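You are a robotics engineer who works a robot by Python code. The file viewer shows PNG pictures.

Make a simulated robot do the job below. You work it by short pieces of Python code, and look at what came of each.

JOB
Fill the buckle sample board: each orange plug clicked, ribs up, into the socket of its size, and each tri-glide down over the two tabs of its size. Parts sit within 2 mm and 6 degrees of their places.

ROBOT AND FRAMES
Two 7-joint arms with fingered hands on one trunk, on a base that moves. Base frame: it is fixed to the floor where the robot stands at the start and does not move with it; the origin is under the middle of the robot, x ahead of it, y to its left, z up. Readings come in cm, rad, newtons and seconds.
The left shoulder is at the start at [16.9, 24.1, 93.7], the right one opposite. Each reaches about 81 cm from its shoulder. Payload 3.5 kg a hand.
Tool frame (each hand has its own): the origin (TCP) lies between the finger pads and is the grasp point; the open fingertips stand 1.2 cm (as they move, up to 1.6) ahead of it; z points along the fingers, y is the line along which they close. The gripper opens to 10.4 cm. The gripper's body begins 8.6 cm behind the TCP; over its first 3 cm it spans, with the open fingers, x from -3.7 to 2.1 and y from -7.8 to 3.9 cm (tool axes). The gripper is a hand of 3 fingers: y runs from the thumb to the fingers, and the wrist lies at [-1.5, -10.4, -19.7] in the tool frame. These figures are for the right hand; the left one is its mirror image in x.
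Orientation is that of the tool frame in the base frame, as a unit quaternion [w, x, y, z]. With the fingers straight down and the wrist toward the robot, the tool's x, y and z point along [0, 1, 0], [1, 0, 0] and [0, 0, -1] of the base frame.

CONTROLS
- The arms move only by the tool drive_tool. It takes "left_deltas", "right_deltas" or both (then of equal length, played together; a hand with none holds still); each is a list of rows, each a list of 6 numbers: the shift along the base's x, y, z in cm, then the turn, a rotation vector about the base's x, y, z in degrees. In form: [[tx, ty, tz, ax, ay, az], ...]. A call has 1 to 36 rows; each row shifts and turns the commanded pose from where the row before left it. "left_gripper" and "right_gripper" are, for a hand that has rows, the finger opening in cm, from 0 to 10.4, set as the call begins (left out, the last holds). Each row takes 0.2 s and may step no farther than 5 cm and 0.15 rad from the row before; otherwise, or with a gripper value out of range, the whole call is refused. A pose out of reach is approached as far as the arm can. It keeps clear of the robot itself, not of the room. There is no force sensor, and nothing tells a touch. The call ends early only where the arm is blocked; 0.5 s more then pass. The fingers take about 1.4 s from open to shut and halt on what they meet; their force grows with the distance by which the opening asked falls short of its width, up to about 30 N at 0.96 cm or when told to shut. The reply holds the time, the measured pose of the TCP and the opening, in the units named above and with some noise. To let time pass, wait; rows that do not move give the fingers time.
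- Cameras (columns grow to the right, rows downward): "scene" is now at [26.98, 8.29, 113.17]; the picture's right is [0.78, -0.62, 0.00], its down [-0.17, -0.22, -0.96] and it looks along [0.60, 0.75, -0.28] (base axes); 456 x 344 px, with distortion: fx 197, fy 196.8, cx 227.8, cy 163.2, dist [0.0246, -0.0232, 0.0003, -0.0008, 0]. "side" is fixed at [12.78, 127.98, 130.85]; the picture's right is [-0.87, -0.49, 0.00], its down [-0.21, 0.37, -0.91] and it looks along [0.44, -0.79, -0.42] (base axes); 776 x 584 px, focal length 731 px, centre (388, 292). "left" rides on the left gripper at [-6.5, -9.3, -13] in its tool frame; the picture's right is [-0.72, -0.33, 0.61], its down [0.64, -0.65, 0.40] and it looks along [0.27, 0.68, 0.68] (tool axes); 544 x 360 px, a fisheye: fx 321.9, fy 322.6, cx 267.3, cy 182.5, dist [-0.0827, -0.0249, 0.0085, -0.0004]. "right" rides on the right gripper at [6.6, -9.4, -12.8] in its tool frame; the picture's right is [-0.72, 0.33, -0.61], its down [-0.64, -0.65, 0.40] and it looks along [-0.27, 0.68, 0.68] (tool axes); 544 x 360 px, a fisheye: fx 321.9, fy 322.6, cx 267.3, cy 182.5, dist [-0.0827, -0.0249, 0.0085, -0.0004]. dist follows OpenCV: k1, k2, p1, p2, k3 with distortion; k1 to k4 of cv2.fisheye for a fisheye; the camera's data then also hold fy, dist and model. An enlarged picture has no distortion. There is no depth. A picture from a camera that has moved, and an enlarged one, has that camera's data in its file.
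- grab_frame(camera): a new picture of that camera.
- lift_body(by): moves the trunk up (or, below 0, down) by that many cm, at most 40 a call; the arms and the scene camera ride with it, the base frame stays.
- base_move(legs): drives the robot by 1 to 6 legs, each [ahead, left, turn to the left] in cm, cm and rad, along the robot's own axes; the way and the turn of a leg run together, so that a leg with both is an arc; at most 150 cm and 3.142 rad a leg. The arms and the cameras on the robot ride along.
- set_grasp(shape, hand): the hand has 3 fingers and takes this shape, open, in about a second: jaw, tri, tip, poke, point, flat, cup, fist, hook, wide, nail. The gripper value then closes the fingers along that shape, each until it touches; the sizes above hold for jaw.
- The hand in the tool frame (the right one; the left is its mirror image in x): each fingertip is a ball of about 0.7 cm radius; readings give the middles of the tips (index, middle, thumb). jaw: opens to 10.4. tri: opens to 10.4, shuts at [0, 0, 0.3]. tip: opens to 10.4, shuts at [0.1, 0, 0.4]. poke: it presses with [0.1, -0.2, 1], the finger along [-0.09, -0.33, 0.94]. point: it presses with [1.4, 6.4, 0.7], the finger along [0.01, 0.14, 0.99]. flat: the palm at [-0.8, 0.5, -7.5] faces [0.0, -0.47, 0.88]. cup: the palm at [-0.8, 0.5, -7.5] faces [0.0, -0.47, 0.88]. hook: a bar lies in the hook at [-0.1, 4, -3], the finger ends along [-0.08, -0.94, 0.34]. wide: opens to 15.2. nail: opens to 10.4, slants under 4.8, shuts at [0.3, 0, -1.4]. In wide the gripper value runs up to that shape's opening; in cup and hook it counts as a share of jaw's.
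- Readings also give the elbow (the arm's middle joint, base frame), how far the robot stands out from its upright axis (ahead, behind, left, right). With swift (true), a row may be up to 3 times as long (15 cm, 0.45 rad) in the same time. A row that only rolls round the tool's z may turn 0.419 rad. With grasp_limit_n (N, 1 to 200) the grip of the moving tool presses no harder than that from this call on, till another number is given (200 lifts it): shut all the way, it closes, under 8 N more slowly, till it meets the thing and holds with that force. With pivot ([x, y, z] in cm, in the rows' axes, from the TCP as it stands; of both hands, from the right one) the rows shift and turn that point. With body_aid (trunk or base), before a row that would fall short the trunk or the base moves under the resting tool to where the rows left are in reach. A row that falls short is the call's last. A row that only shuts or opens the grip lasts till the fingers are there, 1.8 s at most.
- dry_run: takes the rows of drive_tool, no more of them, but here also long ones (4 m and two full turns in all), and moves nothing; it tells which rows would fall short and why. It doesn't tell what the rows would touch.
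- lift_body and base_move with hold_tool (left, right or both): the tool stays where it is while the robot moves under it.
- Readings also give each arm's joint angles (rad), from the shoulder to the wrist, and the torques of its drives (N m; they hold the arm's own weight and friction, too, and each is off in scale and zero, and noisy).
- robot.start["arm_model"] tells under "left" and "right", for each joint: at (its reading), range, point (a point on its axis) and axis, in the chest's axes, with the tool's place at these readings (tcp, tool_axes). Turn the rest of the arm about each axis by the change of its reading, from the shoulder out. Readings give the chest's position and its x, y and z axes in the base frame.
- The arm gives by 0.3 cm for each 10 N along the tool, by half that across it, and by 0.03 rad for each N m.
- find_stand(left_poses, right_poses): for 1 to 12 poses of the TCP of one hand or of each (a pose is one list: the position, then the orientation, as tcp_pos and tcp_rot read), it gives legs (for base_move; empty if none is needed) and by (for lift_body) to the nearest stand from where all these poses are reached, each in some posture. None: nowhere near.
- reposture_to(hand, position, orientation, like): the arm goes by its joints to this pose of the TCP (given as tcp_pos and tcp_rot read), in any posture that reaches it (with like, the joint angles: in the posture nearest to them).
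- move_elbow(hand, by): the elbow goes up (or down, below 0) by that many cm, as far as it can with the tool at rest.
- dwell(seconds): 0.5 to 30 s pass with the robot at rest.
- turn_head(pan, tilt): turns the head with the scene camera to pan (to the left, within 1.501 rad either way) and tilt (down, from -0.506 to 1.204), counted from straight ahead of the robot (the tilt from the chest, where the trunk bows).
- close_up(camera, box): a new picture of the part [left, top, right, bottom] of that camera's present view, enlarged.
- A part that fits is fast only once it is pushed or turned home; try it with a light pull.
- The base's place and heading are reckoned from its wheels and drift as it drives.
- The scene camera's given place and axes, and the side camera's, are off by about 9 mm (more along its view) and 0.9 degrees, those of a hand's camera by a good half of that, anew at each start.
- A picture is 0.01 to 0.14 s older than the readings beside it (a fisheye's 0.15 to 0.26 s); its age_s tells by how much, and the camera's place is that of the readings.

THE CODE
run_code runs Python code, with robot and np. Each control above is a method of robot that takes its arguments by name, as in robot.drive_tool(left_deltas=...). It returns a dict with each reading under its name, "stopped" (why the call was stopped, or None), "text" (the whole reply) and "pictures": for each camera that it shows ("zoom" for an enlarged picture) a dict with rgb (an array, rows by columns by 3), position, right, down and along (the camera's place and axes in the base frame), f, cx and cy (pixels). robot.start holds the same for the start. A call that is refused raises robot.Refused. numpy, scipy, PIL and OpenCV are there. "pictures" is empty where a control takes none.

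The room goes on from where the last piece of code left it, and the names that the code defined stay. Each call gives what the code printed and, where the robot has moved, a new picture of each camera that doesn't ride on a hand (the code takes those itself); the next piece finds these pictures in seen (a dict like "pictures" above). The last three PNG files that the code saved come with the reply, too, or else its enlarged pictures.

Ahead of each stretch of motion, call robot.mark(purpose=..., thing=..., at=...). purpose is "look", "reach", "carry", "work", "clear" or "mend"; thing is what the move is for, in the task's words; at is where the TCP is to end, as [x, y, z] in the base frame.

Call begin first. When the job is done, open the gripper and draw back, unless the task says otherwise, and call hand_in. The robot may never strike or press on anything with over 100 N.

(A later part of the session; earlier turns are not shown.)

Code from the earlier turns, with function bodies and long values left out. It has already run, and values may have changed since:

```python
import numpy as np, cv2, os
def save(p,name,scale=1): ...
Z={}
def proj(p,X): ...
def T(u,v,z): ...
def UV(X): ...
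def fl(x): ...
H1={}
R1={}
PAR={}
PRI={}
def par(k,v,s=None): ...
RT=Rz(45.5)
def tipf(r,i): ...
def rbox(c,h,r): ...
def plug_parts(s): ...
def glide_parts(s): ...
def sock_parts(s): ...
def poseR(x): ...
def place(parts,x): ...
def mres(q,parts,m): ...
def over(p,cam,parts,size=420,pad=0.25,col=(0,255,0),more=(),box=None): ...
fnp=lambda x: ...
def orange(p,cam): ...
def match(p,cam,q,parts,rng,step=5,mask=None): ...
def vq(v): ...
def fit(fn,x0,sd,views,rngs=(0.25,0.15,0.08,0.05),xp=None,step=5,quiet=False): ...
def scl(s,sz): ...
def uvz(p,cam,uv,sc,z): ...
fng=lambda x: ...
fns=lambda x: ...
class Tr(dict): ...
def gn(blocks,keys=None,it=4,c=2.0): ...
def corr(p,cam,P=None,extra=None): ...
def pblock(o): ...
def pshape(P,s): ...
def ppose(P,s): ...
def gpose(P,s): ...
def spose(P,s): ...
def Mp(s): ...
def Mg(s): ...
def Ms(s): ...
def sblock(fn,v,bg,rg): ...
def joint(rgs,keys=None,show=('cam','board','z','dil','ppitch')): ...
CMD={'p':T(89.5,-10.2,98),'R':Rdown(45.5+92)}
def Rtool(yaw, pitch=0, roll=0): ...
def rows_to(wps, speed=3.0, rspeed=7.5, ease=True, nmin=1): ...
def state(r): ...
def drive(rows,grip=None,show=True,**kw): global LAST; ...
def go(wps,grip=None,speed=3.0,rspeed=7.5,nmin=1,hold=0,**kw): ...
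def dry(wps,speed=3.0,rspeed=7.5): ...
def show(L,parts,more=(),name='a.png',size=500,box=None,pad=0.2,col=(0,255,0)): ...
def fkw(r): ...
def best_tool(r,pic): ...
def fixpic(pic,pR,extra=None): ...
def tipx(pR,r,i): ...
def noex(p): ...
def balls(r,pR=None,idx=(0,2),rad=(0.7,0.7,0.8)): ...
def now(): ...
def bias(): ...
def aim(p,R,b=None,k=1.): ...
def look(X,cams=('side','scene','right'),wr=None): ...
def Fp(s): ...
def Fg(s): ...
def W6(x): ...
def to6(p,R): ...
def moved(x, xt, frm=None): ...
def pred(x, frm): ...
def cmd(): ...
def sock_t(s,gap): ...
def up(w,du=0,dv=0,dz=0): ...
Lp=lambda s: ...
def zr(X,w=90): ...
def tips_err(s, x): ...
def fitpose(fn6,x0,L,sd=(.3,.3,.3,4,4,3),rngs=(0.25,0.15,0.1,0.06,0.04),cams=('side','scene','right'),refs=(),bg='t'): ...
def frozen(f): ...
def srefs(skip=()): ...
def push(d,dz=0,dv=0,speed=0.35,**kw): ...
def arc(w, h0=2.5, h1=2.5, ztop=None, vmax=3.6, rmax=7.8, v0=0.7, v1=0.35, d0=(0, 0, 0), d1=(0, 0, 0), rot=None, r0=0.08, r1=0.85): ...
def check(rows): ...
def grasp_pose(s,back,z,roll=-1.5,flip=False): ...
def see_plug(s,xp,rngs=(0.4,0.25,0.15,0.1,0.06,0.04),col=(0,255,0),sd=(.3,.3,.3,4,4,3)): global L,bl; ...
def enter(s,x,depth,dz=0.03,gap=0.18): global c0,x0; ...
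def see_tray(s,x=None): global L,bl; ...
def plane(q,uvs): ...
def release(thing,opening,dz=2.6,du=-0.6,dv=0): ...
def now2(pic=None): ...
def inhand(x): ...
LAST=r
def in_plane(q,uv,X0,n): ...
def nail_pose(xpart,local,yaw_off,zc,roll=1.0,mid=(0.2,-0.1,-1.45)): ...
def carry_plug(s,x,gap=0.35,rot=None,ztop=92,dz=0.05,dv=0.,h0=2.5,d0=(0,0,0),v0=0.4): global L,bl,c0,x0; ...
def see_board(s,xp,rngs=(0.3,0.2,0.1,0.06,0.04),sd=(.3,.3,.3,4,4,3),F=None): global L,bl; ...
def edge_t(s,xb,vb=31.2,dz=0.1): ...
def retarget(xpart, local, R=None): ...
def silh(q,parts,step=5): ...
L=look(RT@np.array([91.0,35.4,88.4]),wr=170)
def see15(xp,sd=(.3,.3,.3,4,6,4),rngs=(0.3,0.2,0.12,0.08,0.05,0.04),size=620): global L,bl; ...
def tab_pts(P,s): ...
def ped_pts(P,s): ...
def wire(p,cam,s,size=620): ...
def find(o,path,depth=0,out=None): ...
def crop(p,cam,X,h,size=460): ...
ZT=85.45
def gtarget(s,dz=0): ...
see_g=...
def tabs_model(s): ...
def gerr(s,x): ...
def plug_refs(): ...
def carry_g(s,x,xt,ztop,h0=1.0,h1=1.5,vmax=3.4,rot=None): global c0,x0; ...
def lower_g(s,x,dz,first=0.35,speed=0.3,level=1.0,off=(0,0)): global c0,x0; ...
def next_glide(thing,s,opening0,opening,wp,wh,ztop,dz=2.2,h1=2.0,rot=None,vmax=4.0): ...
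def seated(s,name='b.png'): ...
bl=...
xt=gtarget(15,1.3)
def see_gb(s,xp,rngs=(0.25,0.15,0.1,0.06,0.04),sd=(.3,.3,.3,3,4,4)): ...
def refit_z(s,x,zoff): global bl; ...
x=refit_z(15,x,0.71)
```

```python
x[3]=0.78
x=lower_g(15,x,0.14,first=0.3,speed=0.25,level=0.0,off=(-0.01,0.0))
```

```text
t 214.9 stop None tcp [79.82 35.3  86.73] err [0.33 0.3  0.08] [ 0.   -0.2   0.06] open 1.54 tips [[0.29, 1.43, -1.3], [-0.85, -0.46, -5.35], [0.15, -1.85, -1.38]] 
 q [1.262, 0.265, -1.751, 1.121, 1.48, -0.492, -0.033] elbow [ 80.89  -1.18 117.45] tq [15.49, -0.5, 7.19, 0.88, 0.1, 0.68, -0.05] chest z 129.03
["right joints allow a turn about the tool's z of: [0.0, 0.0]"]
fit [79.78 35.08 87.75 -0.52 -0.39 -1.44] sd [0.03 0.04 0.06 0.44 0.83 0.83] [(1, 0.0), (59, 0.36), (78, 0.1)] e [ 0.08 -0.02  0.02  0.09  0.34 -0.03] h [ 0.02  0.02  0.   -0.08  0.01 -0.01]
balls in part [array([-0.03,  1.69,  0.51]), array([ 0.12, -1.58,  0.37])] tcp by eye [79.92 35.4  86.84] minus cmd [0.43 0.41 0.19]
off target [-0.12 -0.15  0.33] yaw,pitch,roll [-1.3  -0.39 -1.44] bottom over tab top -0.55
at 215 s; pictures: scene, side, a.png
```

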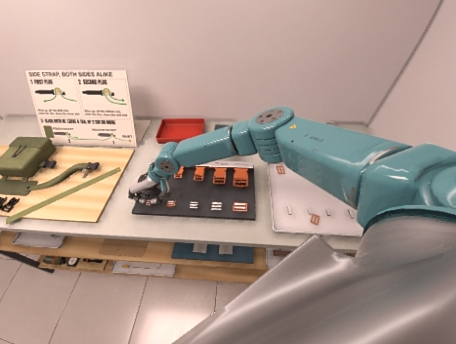

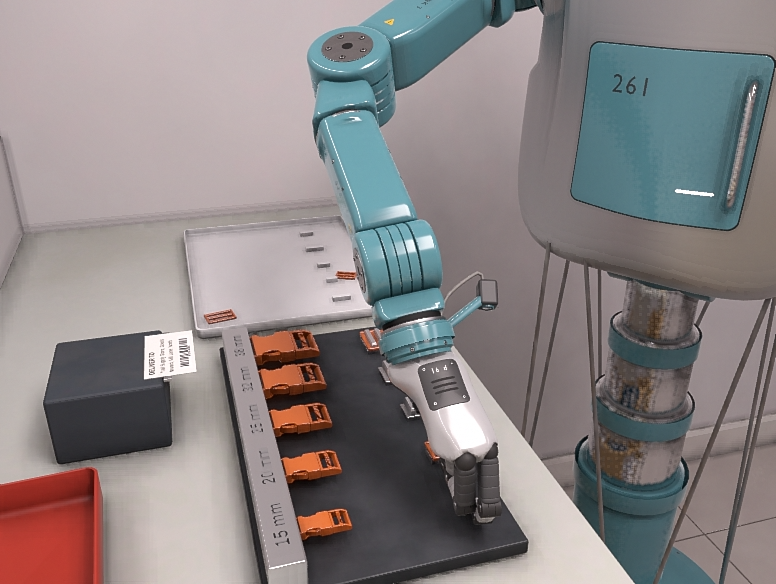

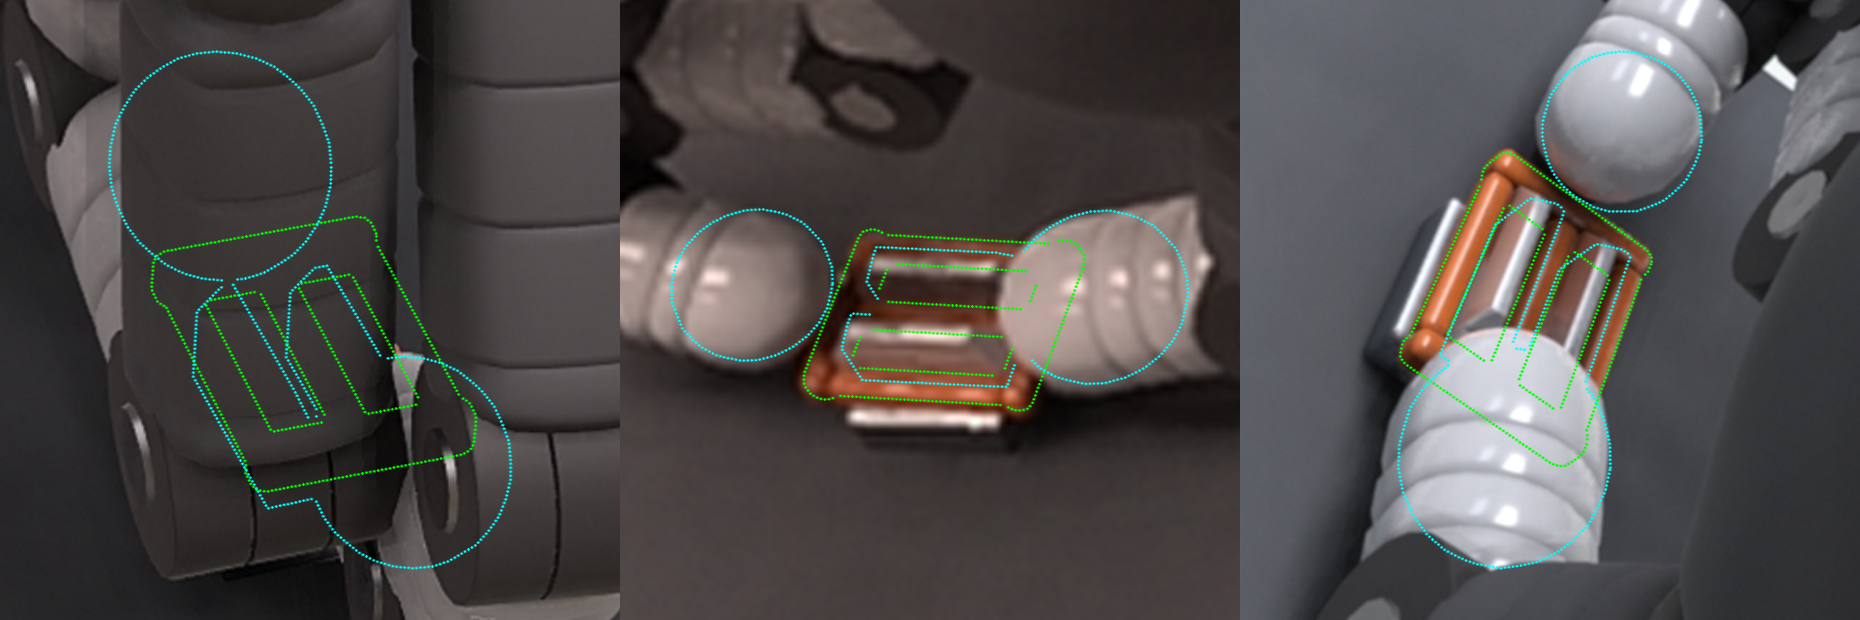

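```python
def boxp(u0,u1,v0,v1,z0,z1): return np.array([T(u,v,z) for u in(u0,u1) for v in(v0,v1) for z in(z0,z1)])
rest2=boxp(80.2,81.8,-17.73,-16.97,ZT,86.13)
g25=Fg(25)(gpose(PAR,25))
ims=[over(Z['b'],'side',g25,600,0.2,more=[([rest2],(0,255,255))],box=np.vstack(g25+[rest2])),over(H1['t4'],'scene',g25,600,0.2,more=[([rest2],(0,255,255))],box=np.vstack(g25+[rest2])),over(R1['full'],'right',g25,600,2.0,more=[([rest2],(0,255,255))],box=np.vstack(g25+[rest2]))]
save(np.hstack(ims),'a.png')
# plan view of the tray's front part at the wall's top height
def plan(p,cam,u0,u1,v0,v1,z,k=30):
    q=corr(p,cam);us=np.arange(u1,u0,-1/k);vs=np.arange(v1,v0,-1/k);VV,UU=np.meshgrid(vs,us);P=np.stack([UU.ravel(),VV.ravel(),np.full(UU.size,z)],1)@RT.T
    uv=proj(q,P).astype('f4')-0.5;im=cv2.remap(p['rgb'],uv[:,0].reshape(UU.shape),uv[:,1].reshape(UU.shape),cv2.INTER_CUBIC)
    for u in range(int(np.ceil(u0)),int(u1)+1):
        y=int((u1-u)*k);cv2.line(im,(0,y),(12,y),(0,255,0),1);cv2.putText(im,str(u),(14,y+4),0,0.4,(0,255,0),1)
    for v in range(int(np.ceil(v0)),int(v1)+1):
        x_=int((v1-v)*k);cv2.line(im,(x_,0),(x_,12),(0,255,0),1)
        if v%2==0:cv2.putText(im,str(v),(x_-10,26),0,0.4,(0,255,0),1)
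    return im
save(np.hstack([plan(Z['e'],'side',72,84,-28,-2,86.85),plan(R1['full'],'right',72,84,-28,-2,86.85)]),'b.png')
```

```text
at 215 s; pictures: a.png, b.png
```

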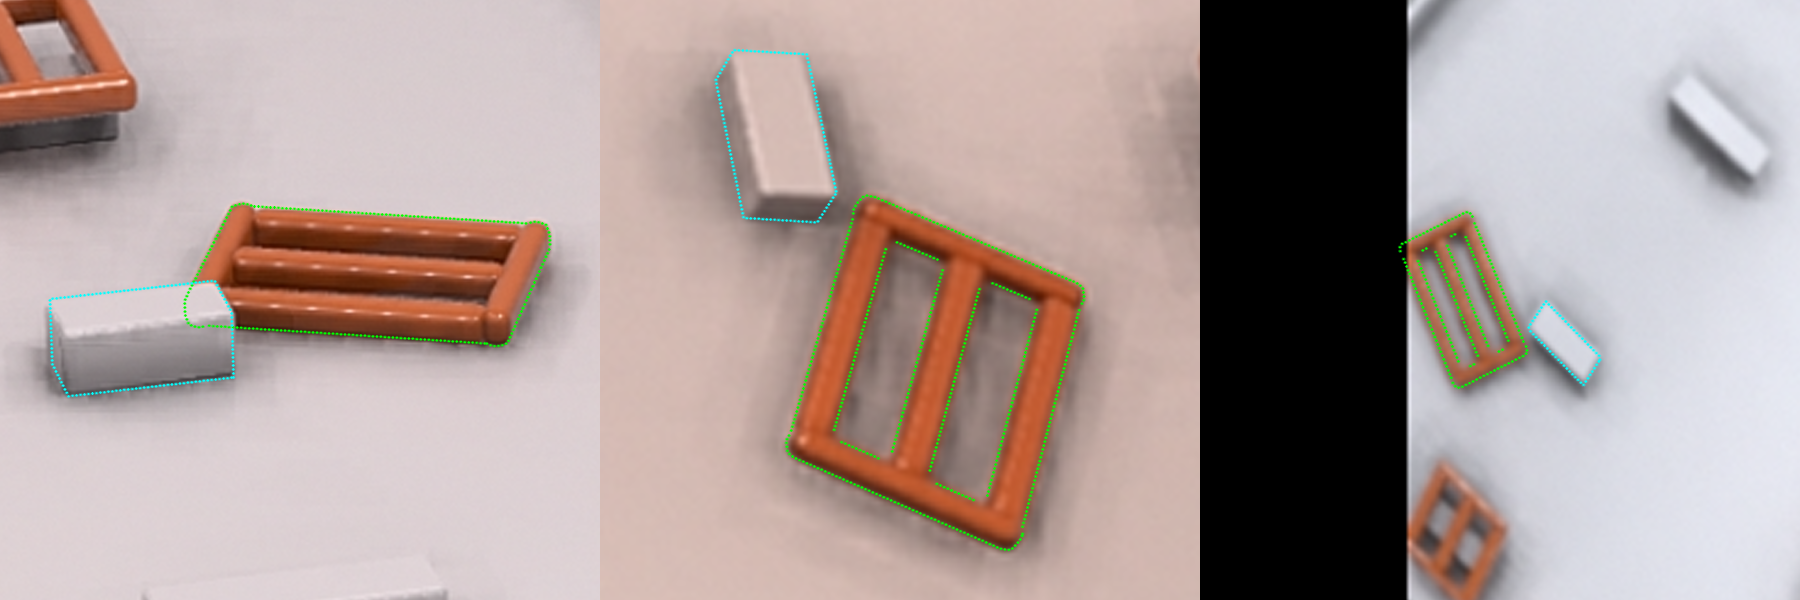

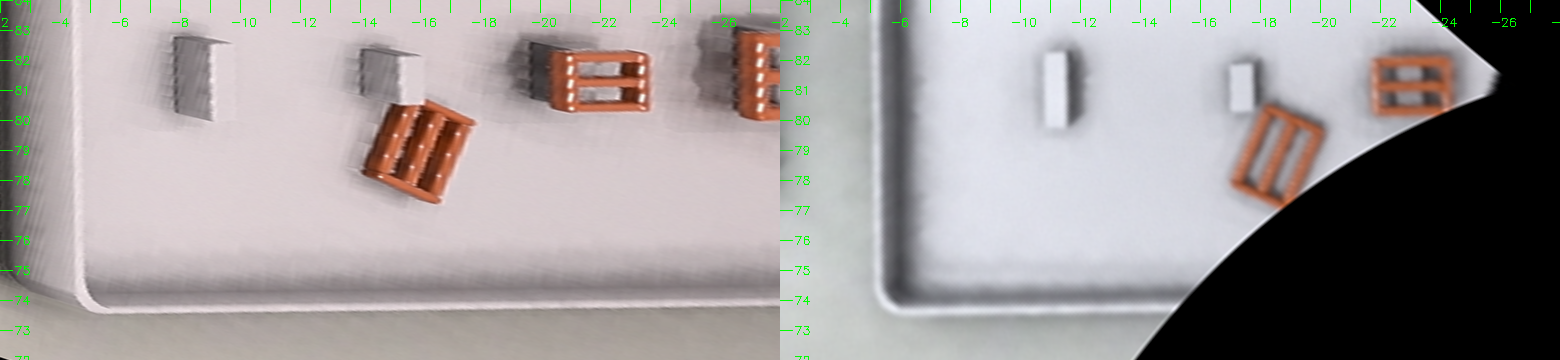

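```python
xg=gpose(PAR,25);print(xg)
wp=nail_pose(xg,(0,-0.15,0),180,ZT+0.9,roll=1.0,mid=(0.22,0,-1.45));wh=up(wp,-0.3,-0.2,0.75);print(UV(wh[0]))
if next_glide('15 mm tri-glide',25,2.7,3.1,wp,wh,90.2,h1=2.5):
    seated(15)
    x=see_g(25,xg,sd=(.05,.05,.02,1,.3,.3),cams=('side','right'),more=[rest2])
```

```text
[  78.51  -18.56   85.64 -114.13    0.      0.  ]
[ 78.27 -18.81  85.65]
28 rows: every row is in reach
t 221.8 stop None tcp [ 78.7  -18.57  85.78] err [0.44 0.24 0.13] [-0.13 -0.1   0.08] open 3.12 tips [[0.21, 2.3, -1.41], [-0.96, -0.35, -4.64], [0.18, -2.26, -1.51]] 
 q [1.347, 1.885, -2.361, 2.114, 0.234, -0.033, 0.698] elbow [ 67.91 -41.77 128.93] tq [0.37, 1.95, 4.06, 2.1, -0.01, 0.42, -0.05] chest z 128.9
["right joints allow a turn about the tool's z of: [0.175, -4.363]"]
fit [79.99 35.27 87.51  0.43  0.78  0.29] sd [0.02 0.03 0.03 0.36 0.59 0.35] [(88, 0.07), (44, 0.25)] e [0. 0. 0. 0. 0. 0.] h [ 0.   -0.01 -0.    0.01 -0.    0.  ]
off target [0.09 0.04 0.09] yaw,pitch,roll [-0.35  0.78  0.29] bottom over tab top -0.79
fit [  78.57  -18.57   85.63 -113.74   -0.22   -0.12] sd [0.01 0.03 0.01 0.28 0.17 0.21] [(34, 0.04), (168, 0.11)] e [ 0.06 -0.    0.01  0.05  0.29 -0.03] h [0. 0. 0. 0. 0. 0.]
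balls in part [array([-2.48, -0.07,  1.62]), array([ 2.08, -0.07,  1.76])] tcp by eye [ 78.76 -18.47  85.86] minus cmd [0.49 0.34 0.21]
at 222 s; pictures: scene, side, b.png, a.png
```

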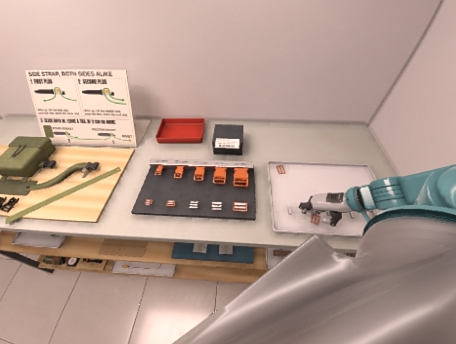

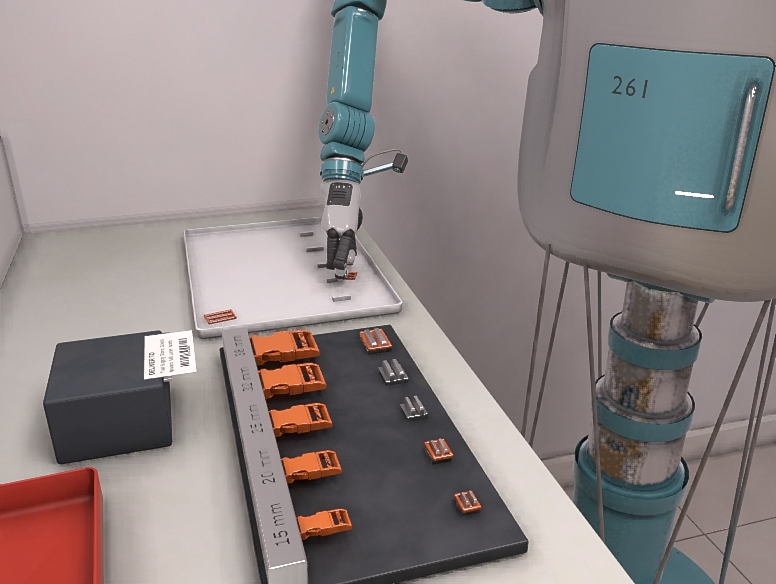

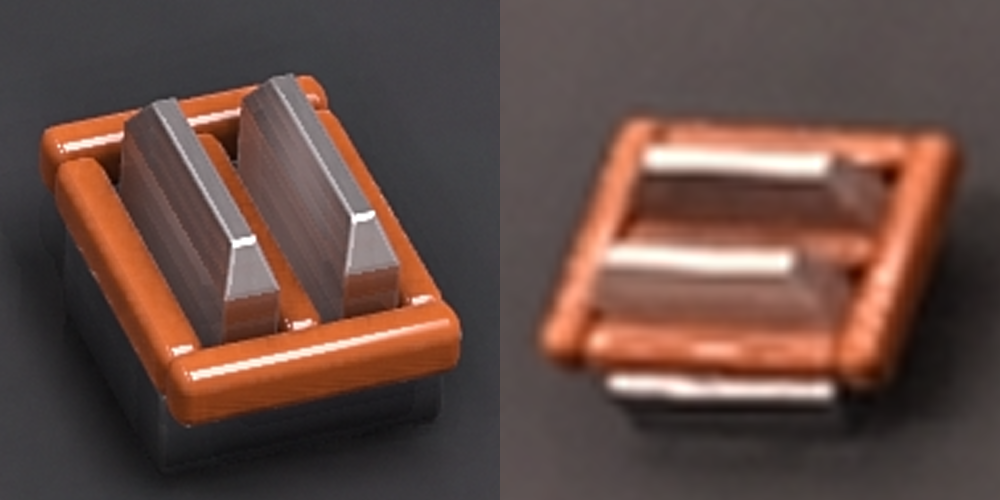

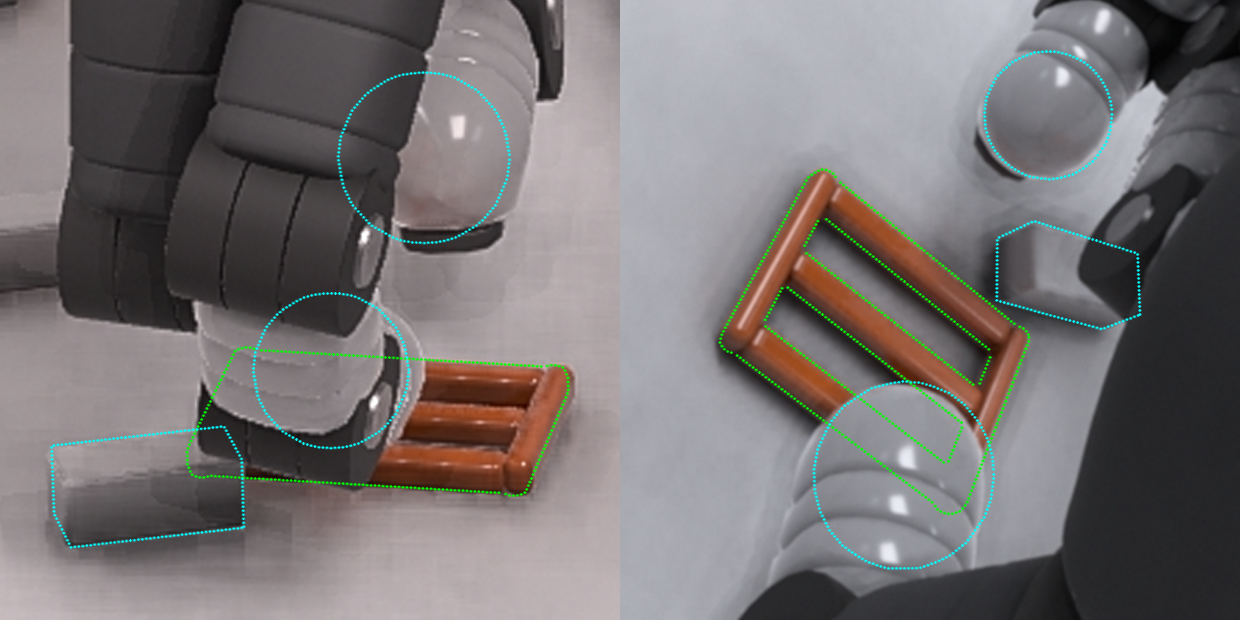

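```python
xg=x.copy();w=retarget(xg,(0.0,-0.17,0.72));d=UV(w[0]-CMD['p']);print(d)
c=cmd()
drive(rows_to([up(c,d[0],d[1],-0.3),w],speed=0.35,ease=False))
x=see_g(25,xg,sd=(.05,.05,.02,1,.3,.3),cams=('side','right'),more=[rest2])
```

```text
[-0.19 -0.2  -0.97]
t 223.1 stop None tcp [ 78.41 -18.75  84.91] err [0.33 0.25 0.23] [-0.07 -0.01  0.08] open 3.12 tips [[0.21, 2.3, -1.41], [-0.96, -0.35, -4.64], [0.18, -2.26, -1.51]] 
 q [1.44, 1.885, -2.461, 2.087, 0.218, -0.026, 0.689] elbow [ 67.72 -41.9  128.06] tq [0.63, 1.15, 3.75, 1.78, 0.0, 0.43, -0.03] chest z 128.9
["right joints allow a turn about the tool's z of: [0.0, -4.363]"]
fit [  78.57  -18.56   85.63 -113.82   -0.3    -0.24] sd [0.01 0.03 0.01 0.29 0.18 0.23] [(29, 0.04), (187, 0.1)] e [ 0.    0.02  0.03 -0.09 -0.01 -0.03] h [0. 0. 0. 0. 0. 0.]
balls in part [array([-2.1 , -0.19,  0.61]), array([ 2.46, -0.18,  0.77])] tcp by eye [ 78.48 -18.77  84.86] minus cmd [0.41 0.23 0.18]
at 223 s; pictures: scene, side, a.png
```

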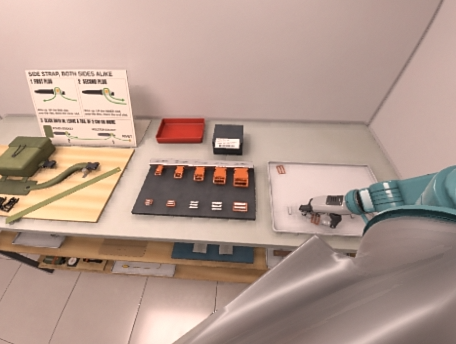

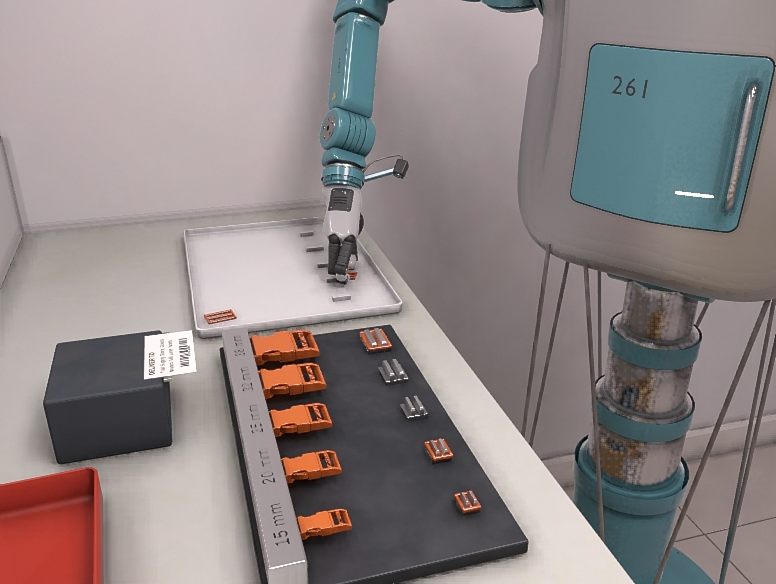

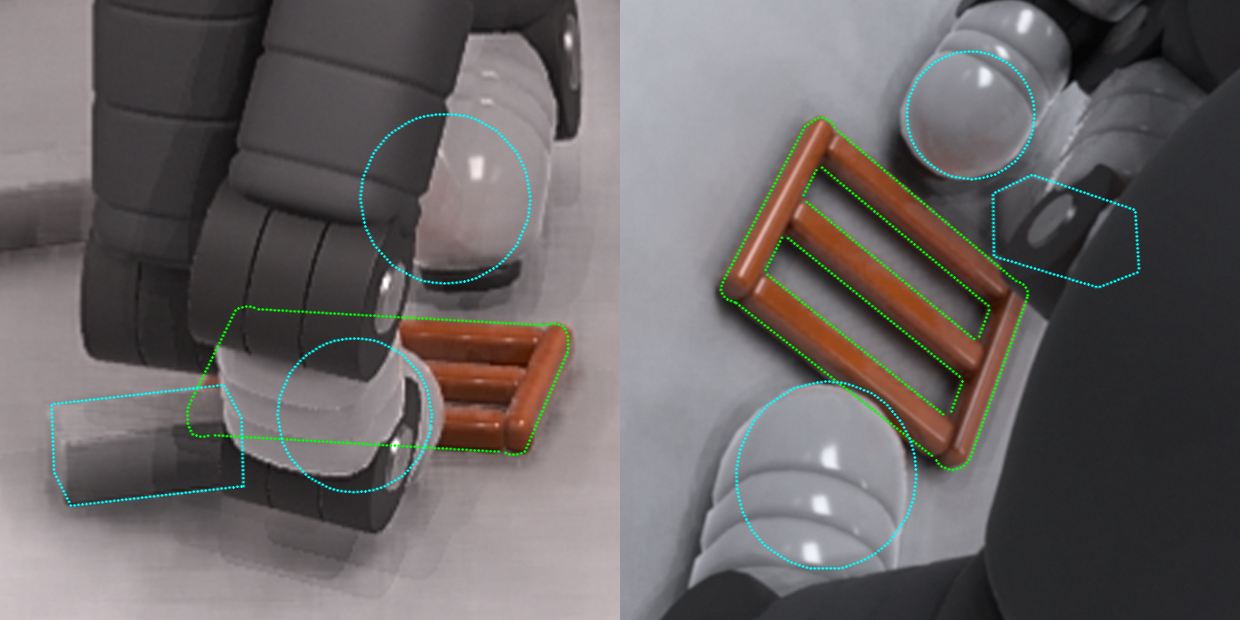

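```python
drive([[0.]*6]*4,grip=0,grasp_limit_n=3.5)
x=see_g(25,xg,sd=(.2,.2,.1,4,5,5),cams=('side','right'),rngs=(0.25,0.15,0.1,0.06,0.04))
```

```text
t 224.7 stop None tcp [ 78.4  -18.73  84.95] err [0.32 0.27 0.27] [-0.07 -0.01  0.08] open 1.65 tips [[0.29, 1.46, -1.29], [-0.93, -0.38, -5.28], [0.24, -1.77, -1.46]] 
 q [1.436, 1.885, -2.457, 2.087, 0.218, -0.026, 0.691] elbow [ 67.58 -42.13 128.07] tq [0.08, 1.79, 3.52, 2.1, 0.03, 0.41, -0.02] chest z 128.9
["right joints allow a turn about the tool's z of: [0.0, -4.363]"]
fit [  78.38  -18.79   85.65 -112.49   -0.39   -0.09] sd [0.01 0.06 0.03 0.28 0.25 0.3 ] [(26, 0.11), (157, 0.13)] e [-0.01  0.    0.04  0.05 -0.04 -0.01] h [0. 0. 0. 0. 0. 0.]
balls in part [array([-1.6 , -0.22,  0.53]), array([ 1.63, -0.25,  0.73])] tcp by eye [ 78.45 -18.7   84.9 ] minus cmd [0.37 0.31 0.22]
at 225 s; pictures: scene, side, a.png
```

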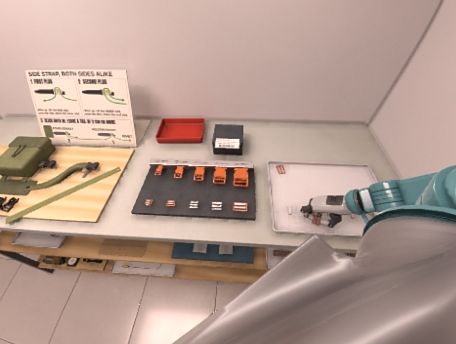

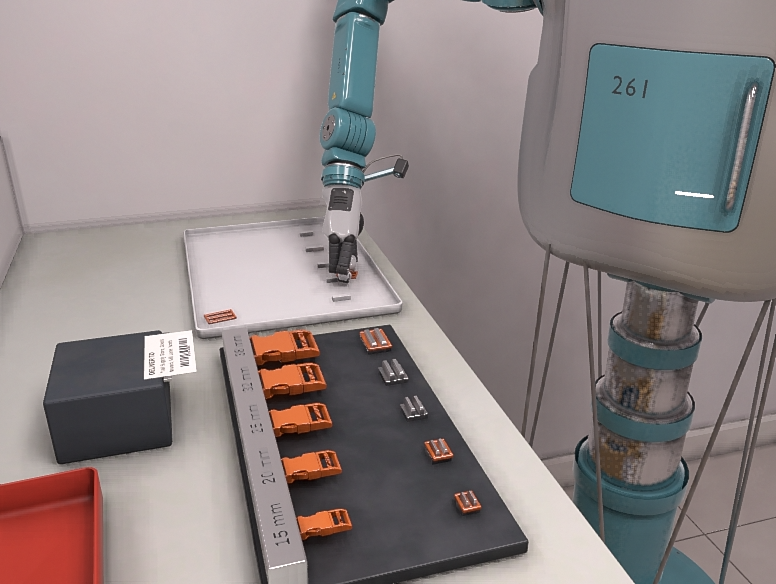

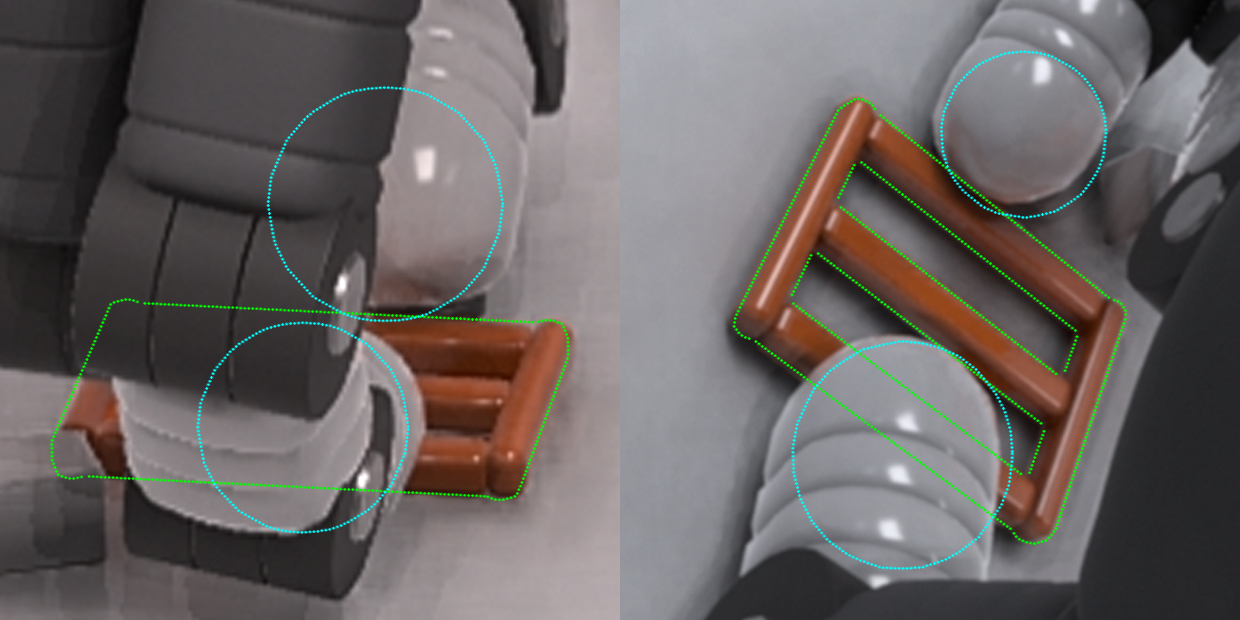

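```python
robot.mark(purpose='carry',thing='25 mm tri-glide to its tabs',at=fl(T(80.1,20.2,86.7)))
c0=cmd();x0=x.copy()
drive([fl([0,0,d,0,0,0]) for d in(0.3,0.5,0.8,0.8)])
x=see_g(25,pred(x0,c0),sd=(.3,.3,.3,3,6,6),cams=('side','right'),rngs=(0.25,0.15,0.1,0.06,0.04))
```

```text
t 225.9 stop None tcp [ 78.26 -18.86  87.22] err [0.19 0.14 0.14] [-0.22 -0.04  0.08] open 1.65 tips [[0.29, 1.46, -1.29], [-0.93, -0.38, -5.28], [0.24, -1.77, -1.46]] 
 q [1.211, 1.913, -2.225, 2.159, 0.25, -0.028, 0.698] elbow [ 67.5  -41.97 130.62] tq [0.87, 3.36, 3.68, 1.92, 0.05, 0.59, -0.05] chest z 128.9
["right joints allow a turn about the tool's z of: [0.349, -4.363]"]
fit [  78.27  -18.85   87.99 -115.19   -0.49    3.15] sd [0.02 0.06 0.03 0.27 0.24 0.24] [(35, 0.06), (182, 0.1)] e [0.01 0.   0.04 0.02 0.07 0.02] h [0. 0. 0. 0. 0. 0.]
balls in part [array([-1.61, -0.26,  0.52]), array([ 1.61, -0.13,  0.71])] tcp by eye [ 78.36 -18.74  87.22] minus cmd [0.29 0.26 0.14]
at 226 s; pictures: scene, side, a.png
```

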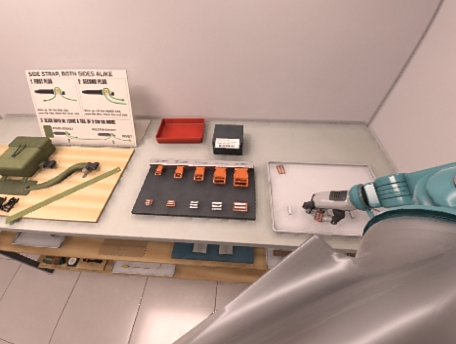

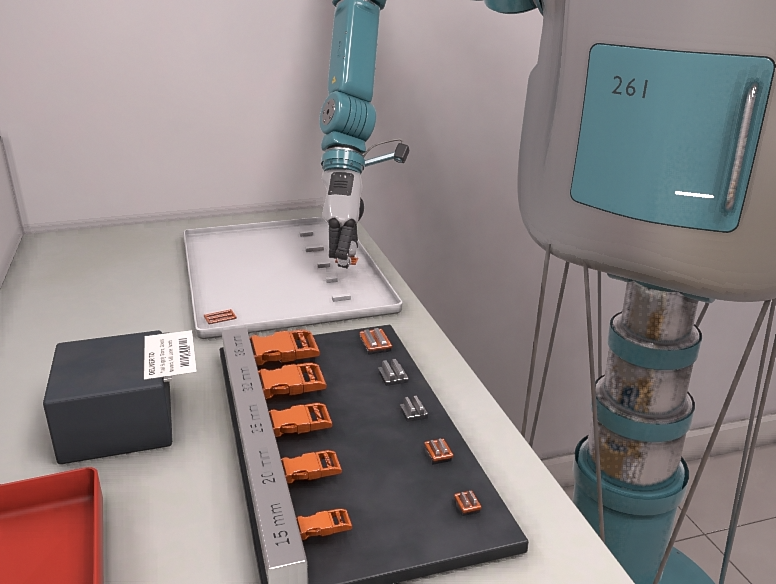

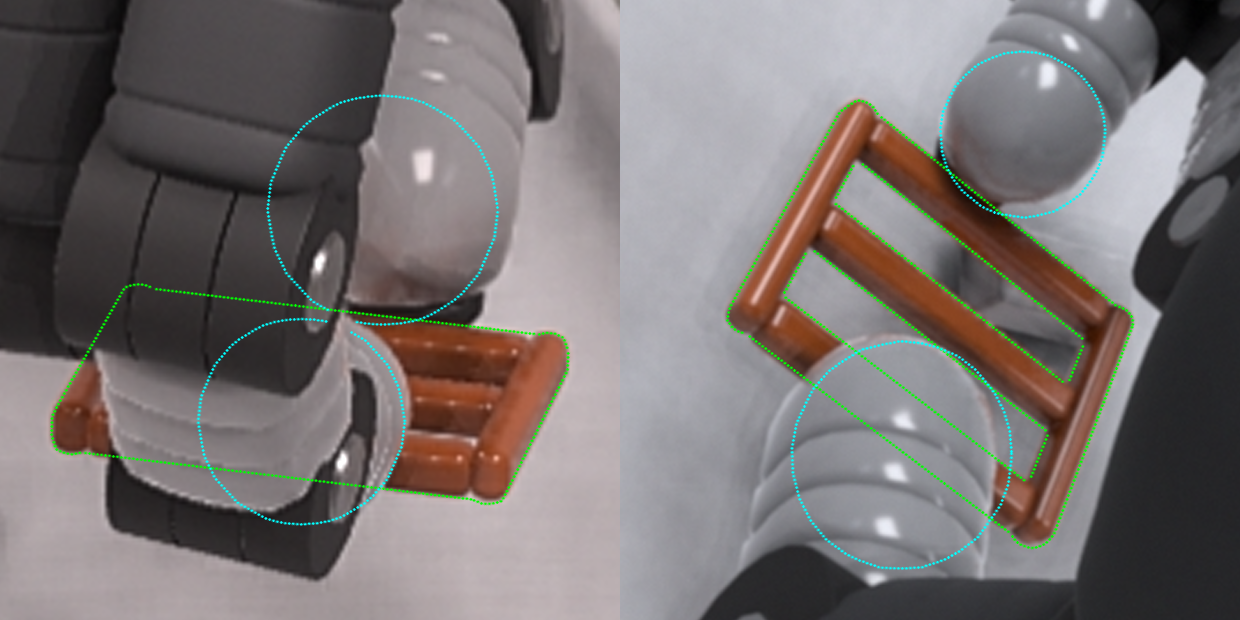

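```python
def flip(x): y=x.copy();y[3]+=180 if y[3]<0 else -180;y[4:]*=-1;return y
x=flip(x);print(x)
xt=gtarget(25,1.35);xt[0]-=0.12
x=carry_g(25,x,xt,90.2,vmax=3.4)
```

```text
[ 78.27 -18.85  87.99  64.81   0.49  -3.15]
18 rows: every row is in reach
t 229.8 stop None tcp [80.07 20.68 88.09] err [0.32 0.31 0.23] [-0.01  0.03  0.3 ] open 1.7 tips [[0.32, 1.64, -1.31], [-0.93, -0.23, -5.39], [0.24, -1.77, -1.46]] 
 q [1.178, 0.415, -1.763, 1.789, 0.494, -1.627, 2.182] elbow [ 82.12  -6.1  116.1 ] tq [12.83, 0.26, 6.5, 2.57, -0.48, -0.1, -0.02] chest z 129.48
["right joints allow a turn about the tool's z of: [1.396, -1.92]"]
fit [80.01 20.63 88.78  2.51 -0.07 -1.14] sd [0.02 0.06 0.04 0.23 0.34 0.2 ] [(157, 0.05), (179, 0.07)] e [0.01 0.01 0.   0.01 0.01 0.02] h [0. 0. 0. 0. 0. 0.]
balls in part [array([1.73, 0.28, 0.61]), array([-1.68,  0.21,  0.78])] tcp by eye [80.08 20.68 88.07] minus cmd [0.34 0.31 0.21]
off target [-0.06  0.42  1.36] yaw,pitch,roll [ 1.73 -0.07 -1.14] bottom over tab top 0.48
at 230 s; pictures: scene, side, a.png
```

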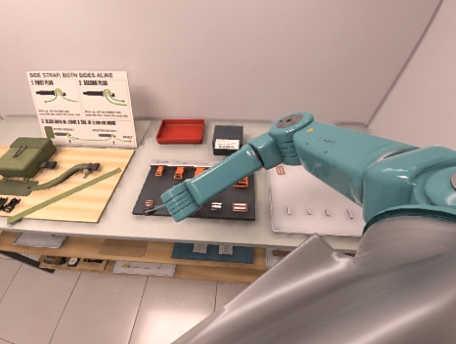

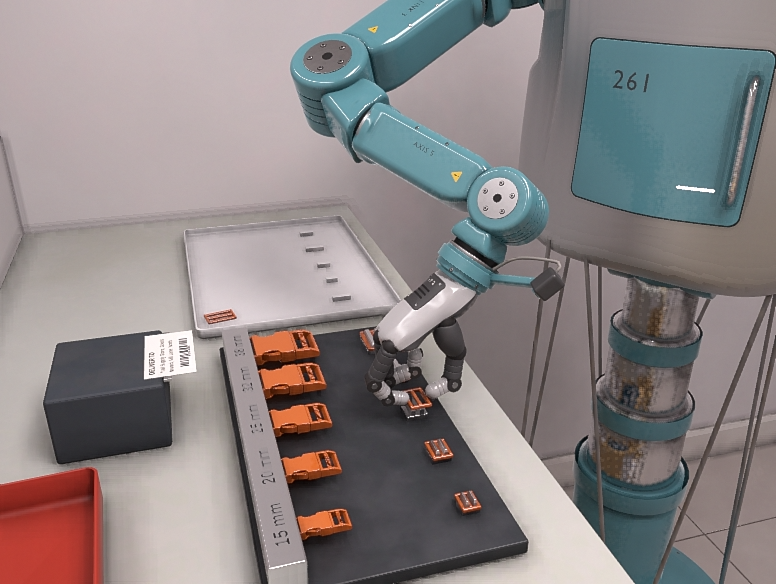

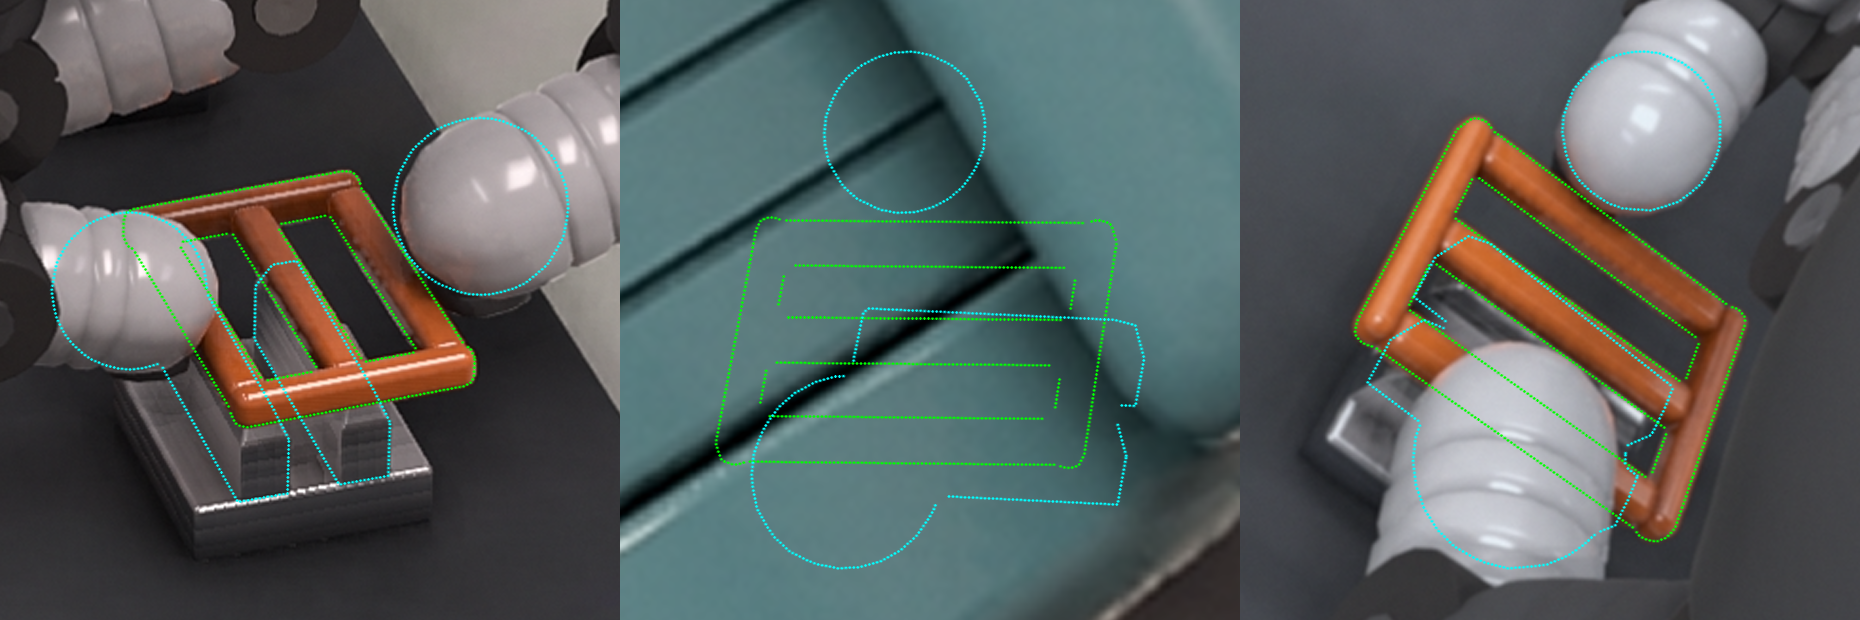

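```python
def wire2(p,cam,s,size=900,extra=[]):
    q=corr(p,cam);allp=np.vstack(tab_pts(PAR,s)+[ped_pts(PAR,s)]);u=proj(q,allp);lo=u.min(0);hi=u.max(0);c=(lo+hi)/2;w=(hi-lo).max()*1.25;k=size/w
    A=np.array([[k,0,size/2-k*c[0]+k*.5-.5],[0,k,size/2-k*c[1]+k*.5-.5]]);im=cv2.warpAffine(p['rgb'],A,(size,size),flags=cv2.INTER_CUBIC)
    im=np.clip(255*(im/255.)**0.7,0,255).astype('u1');raw=im.copy()
    for i,y in enumerate((u-c)*k+size/2-.5):
        cv2.circle(im,(int(y[0]*16),int(y[1]*16)),40,(0,255,0),-1,cv2.LINE_AA,4);cv2.putText(im,str(i),(int(y[0])+4,int(y[1])-4),0,0.45,(0,255,0),1)
    return np.hstack([raw,im]),(c,k,size),allp
im,inf,allp=wire2(L['right'],'right',25);save(im,'a.png')
```

```text
at 230 s; pictures: a.png
```

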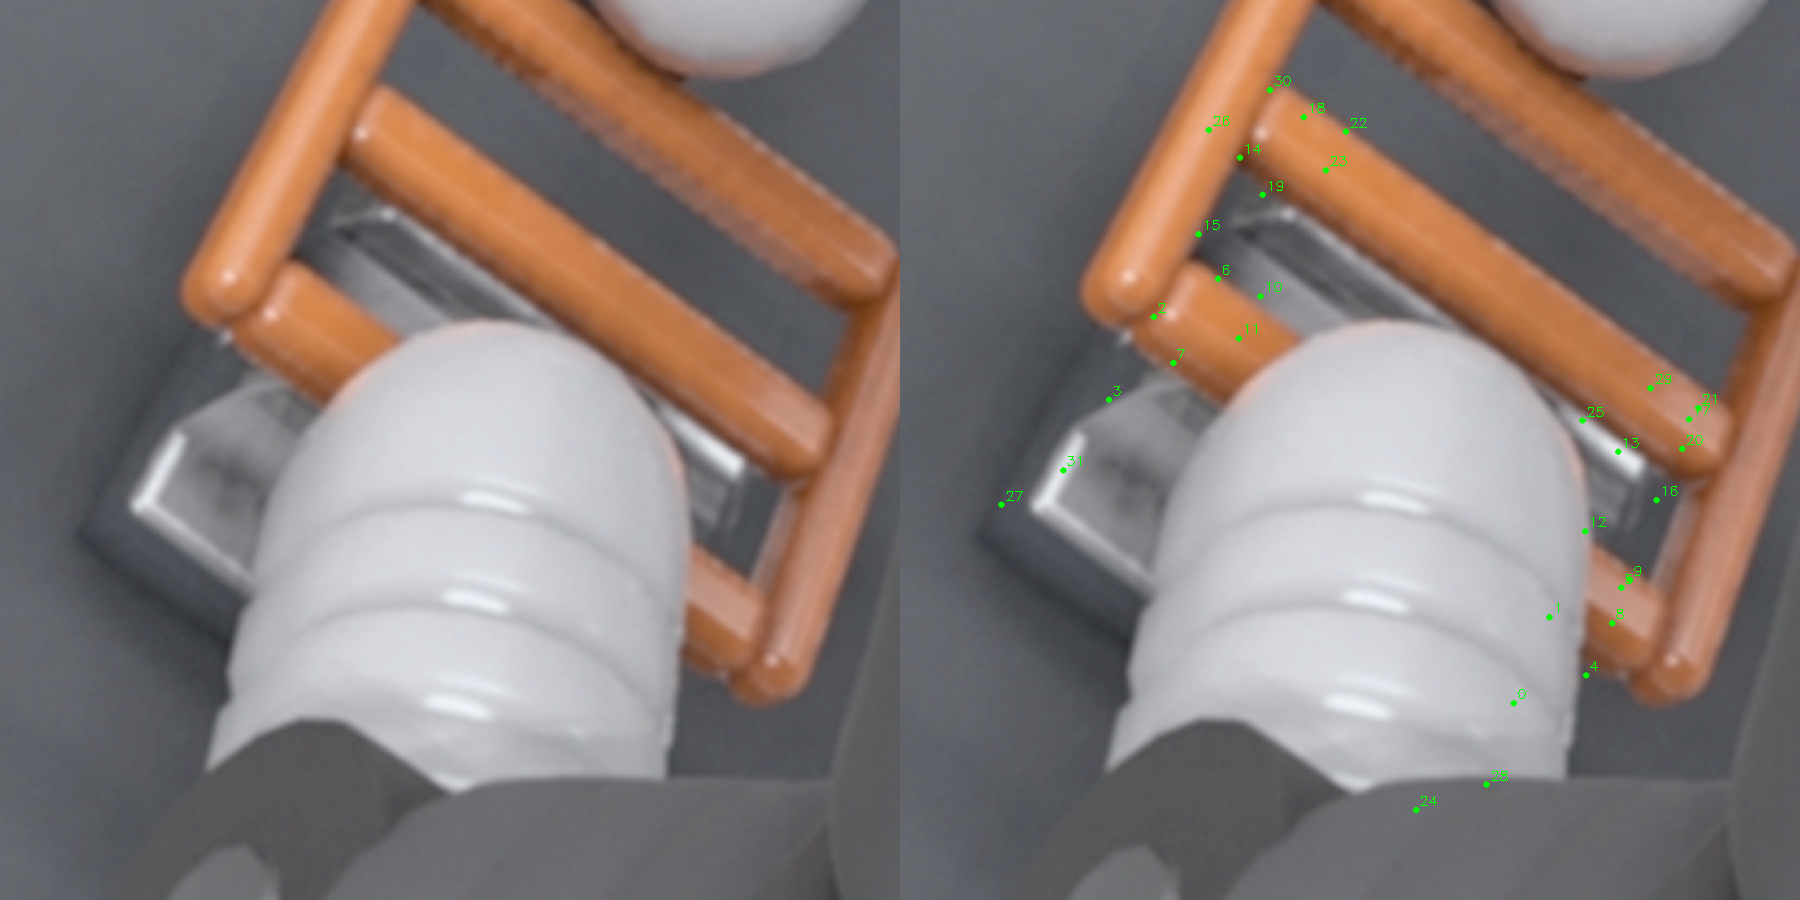

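```python
def fit_pts(s,x0,pts,inf,allp,cams=('side','right'),rngs=(0.15,0.1,0.06,0.04),sd=(.3,.5,.4,3,4,4)):
    c,k,size=inf;idx=list(pts);obs=(np.array([pts[i] for i in idx],float)+.5-size/2)/k+c;X=allp[idx]
    par('e_tmp',np.zeros(6),[.1]*3+[.4]*3);PRI['e_tmp']=(np.zeros(6),np.array([.1]*3+[.4]*3));PAR['e_tmp'][:]=0
    PAR['x_tmp']=np.array(x0,float);PRI['x_tmp']=(np.array(x0,float),np.array(sd,float));F=Fg(s);fn=lambda P:F(P['x_tmp'])
    pb=lambda P:((proj(corr(L['right'],'right',P),X)-obs)*k/5).ravel()
    pb.quad=1
    sb=[sblock(fn,(L[c_],c_),'b',0.1) for c_ in cams]
    gn(sb+[pb],['x_tmp','e_tmp'],it=6)
    for rg in rngs:
        sb=[sblock(fn,(L[c_],c_),'b',rg) for c_ in cams];e=gn(sb+[pb],['x_tmp','e_tmp'],it=3)
    print('fit',PAR['x_tmp'],'sd',e['x_tmp'],[(len(b(PAR)),round(float(np.median(np.abs(b(PAR))))*float(b.mm),2)) for b in sb],'e',PAR['e_tmp'],'pt res',np.round(pb(PAR)*5))
    PRI['e_tmp']=(np.zeros(6),np.array([.05]*3+[.2]*3))
    y=PAR['x_tmp'].copy();gerr(s,y);return y
x2=fit_pts(25,x,{31:(128,508),23:(388,213),20:(747,470)},inf,allp);bl=inhand(x2)
show({k:L[k] for k in('side','right')},Fg(25)(x2),[(bl+tabs_model(25)+[ped_pts(PAR,25)],(0,255,255))],size=800)
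```

```text
fit [80.09 20.68 88.92  2.52 -0.27 -0.51] sd [0.01 0.01 0.01 0.26 0.42 0.35] [(128, 0.13), (177, 0.08)] e [-0.07 -0.02  0.05  0.31  0.61  0.25] pt res [ 14.  -5.  17. -14.  17.   7.]
off target [0.02 0.47 1.5 ] yaw,pitch,roll [ 1.74 -0.27 -0.51] bottom over tab top 0.62
balls in part [array([1.79, 0.22, 0.53]), array([-1.62,  0.18,  0.67])] tcp by eye [80.24 20.68 88.12] minus cmd [0.5  0.31 0.25]
at 230 s; pictures: a.png
```

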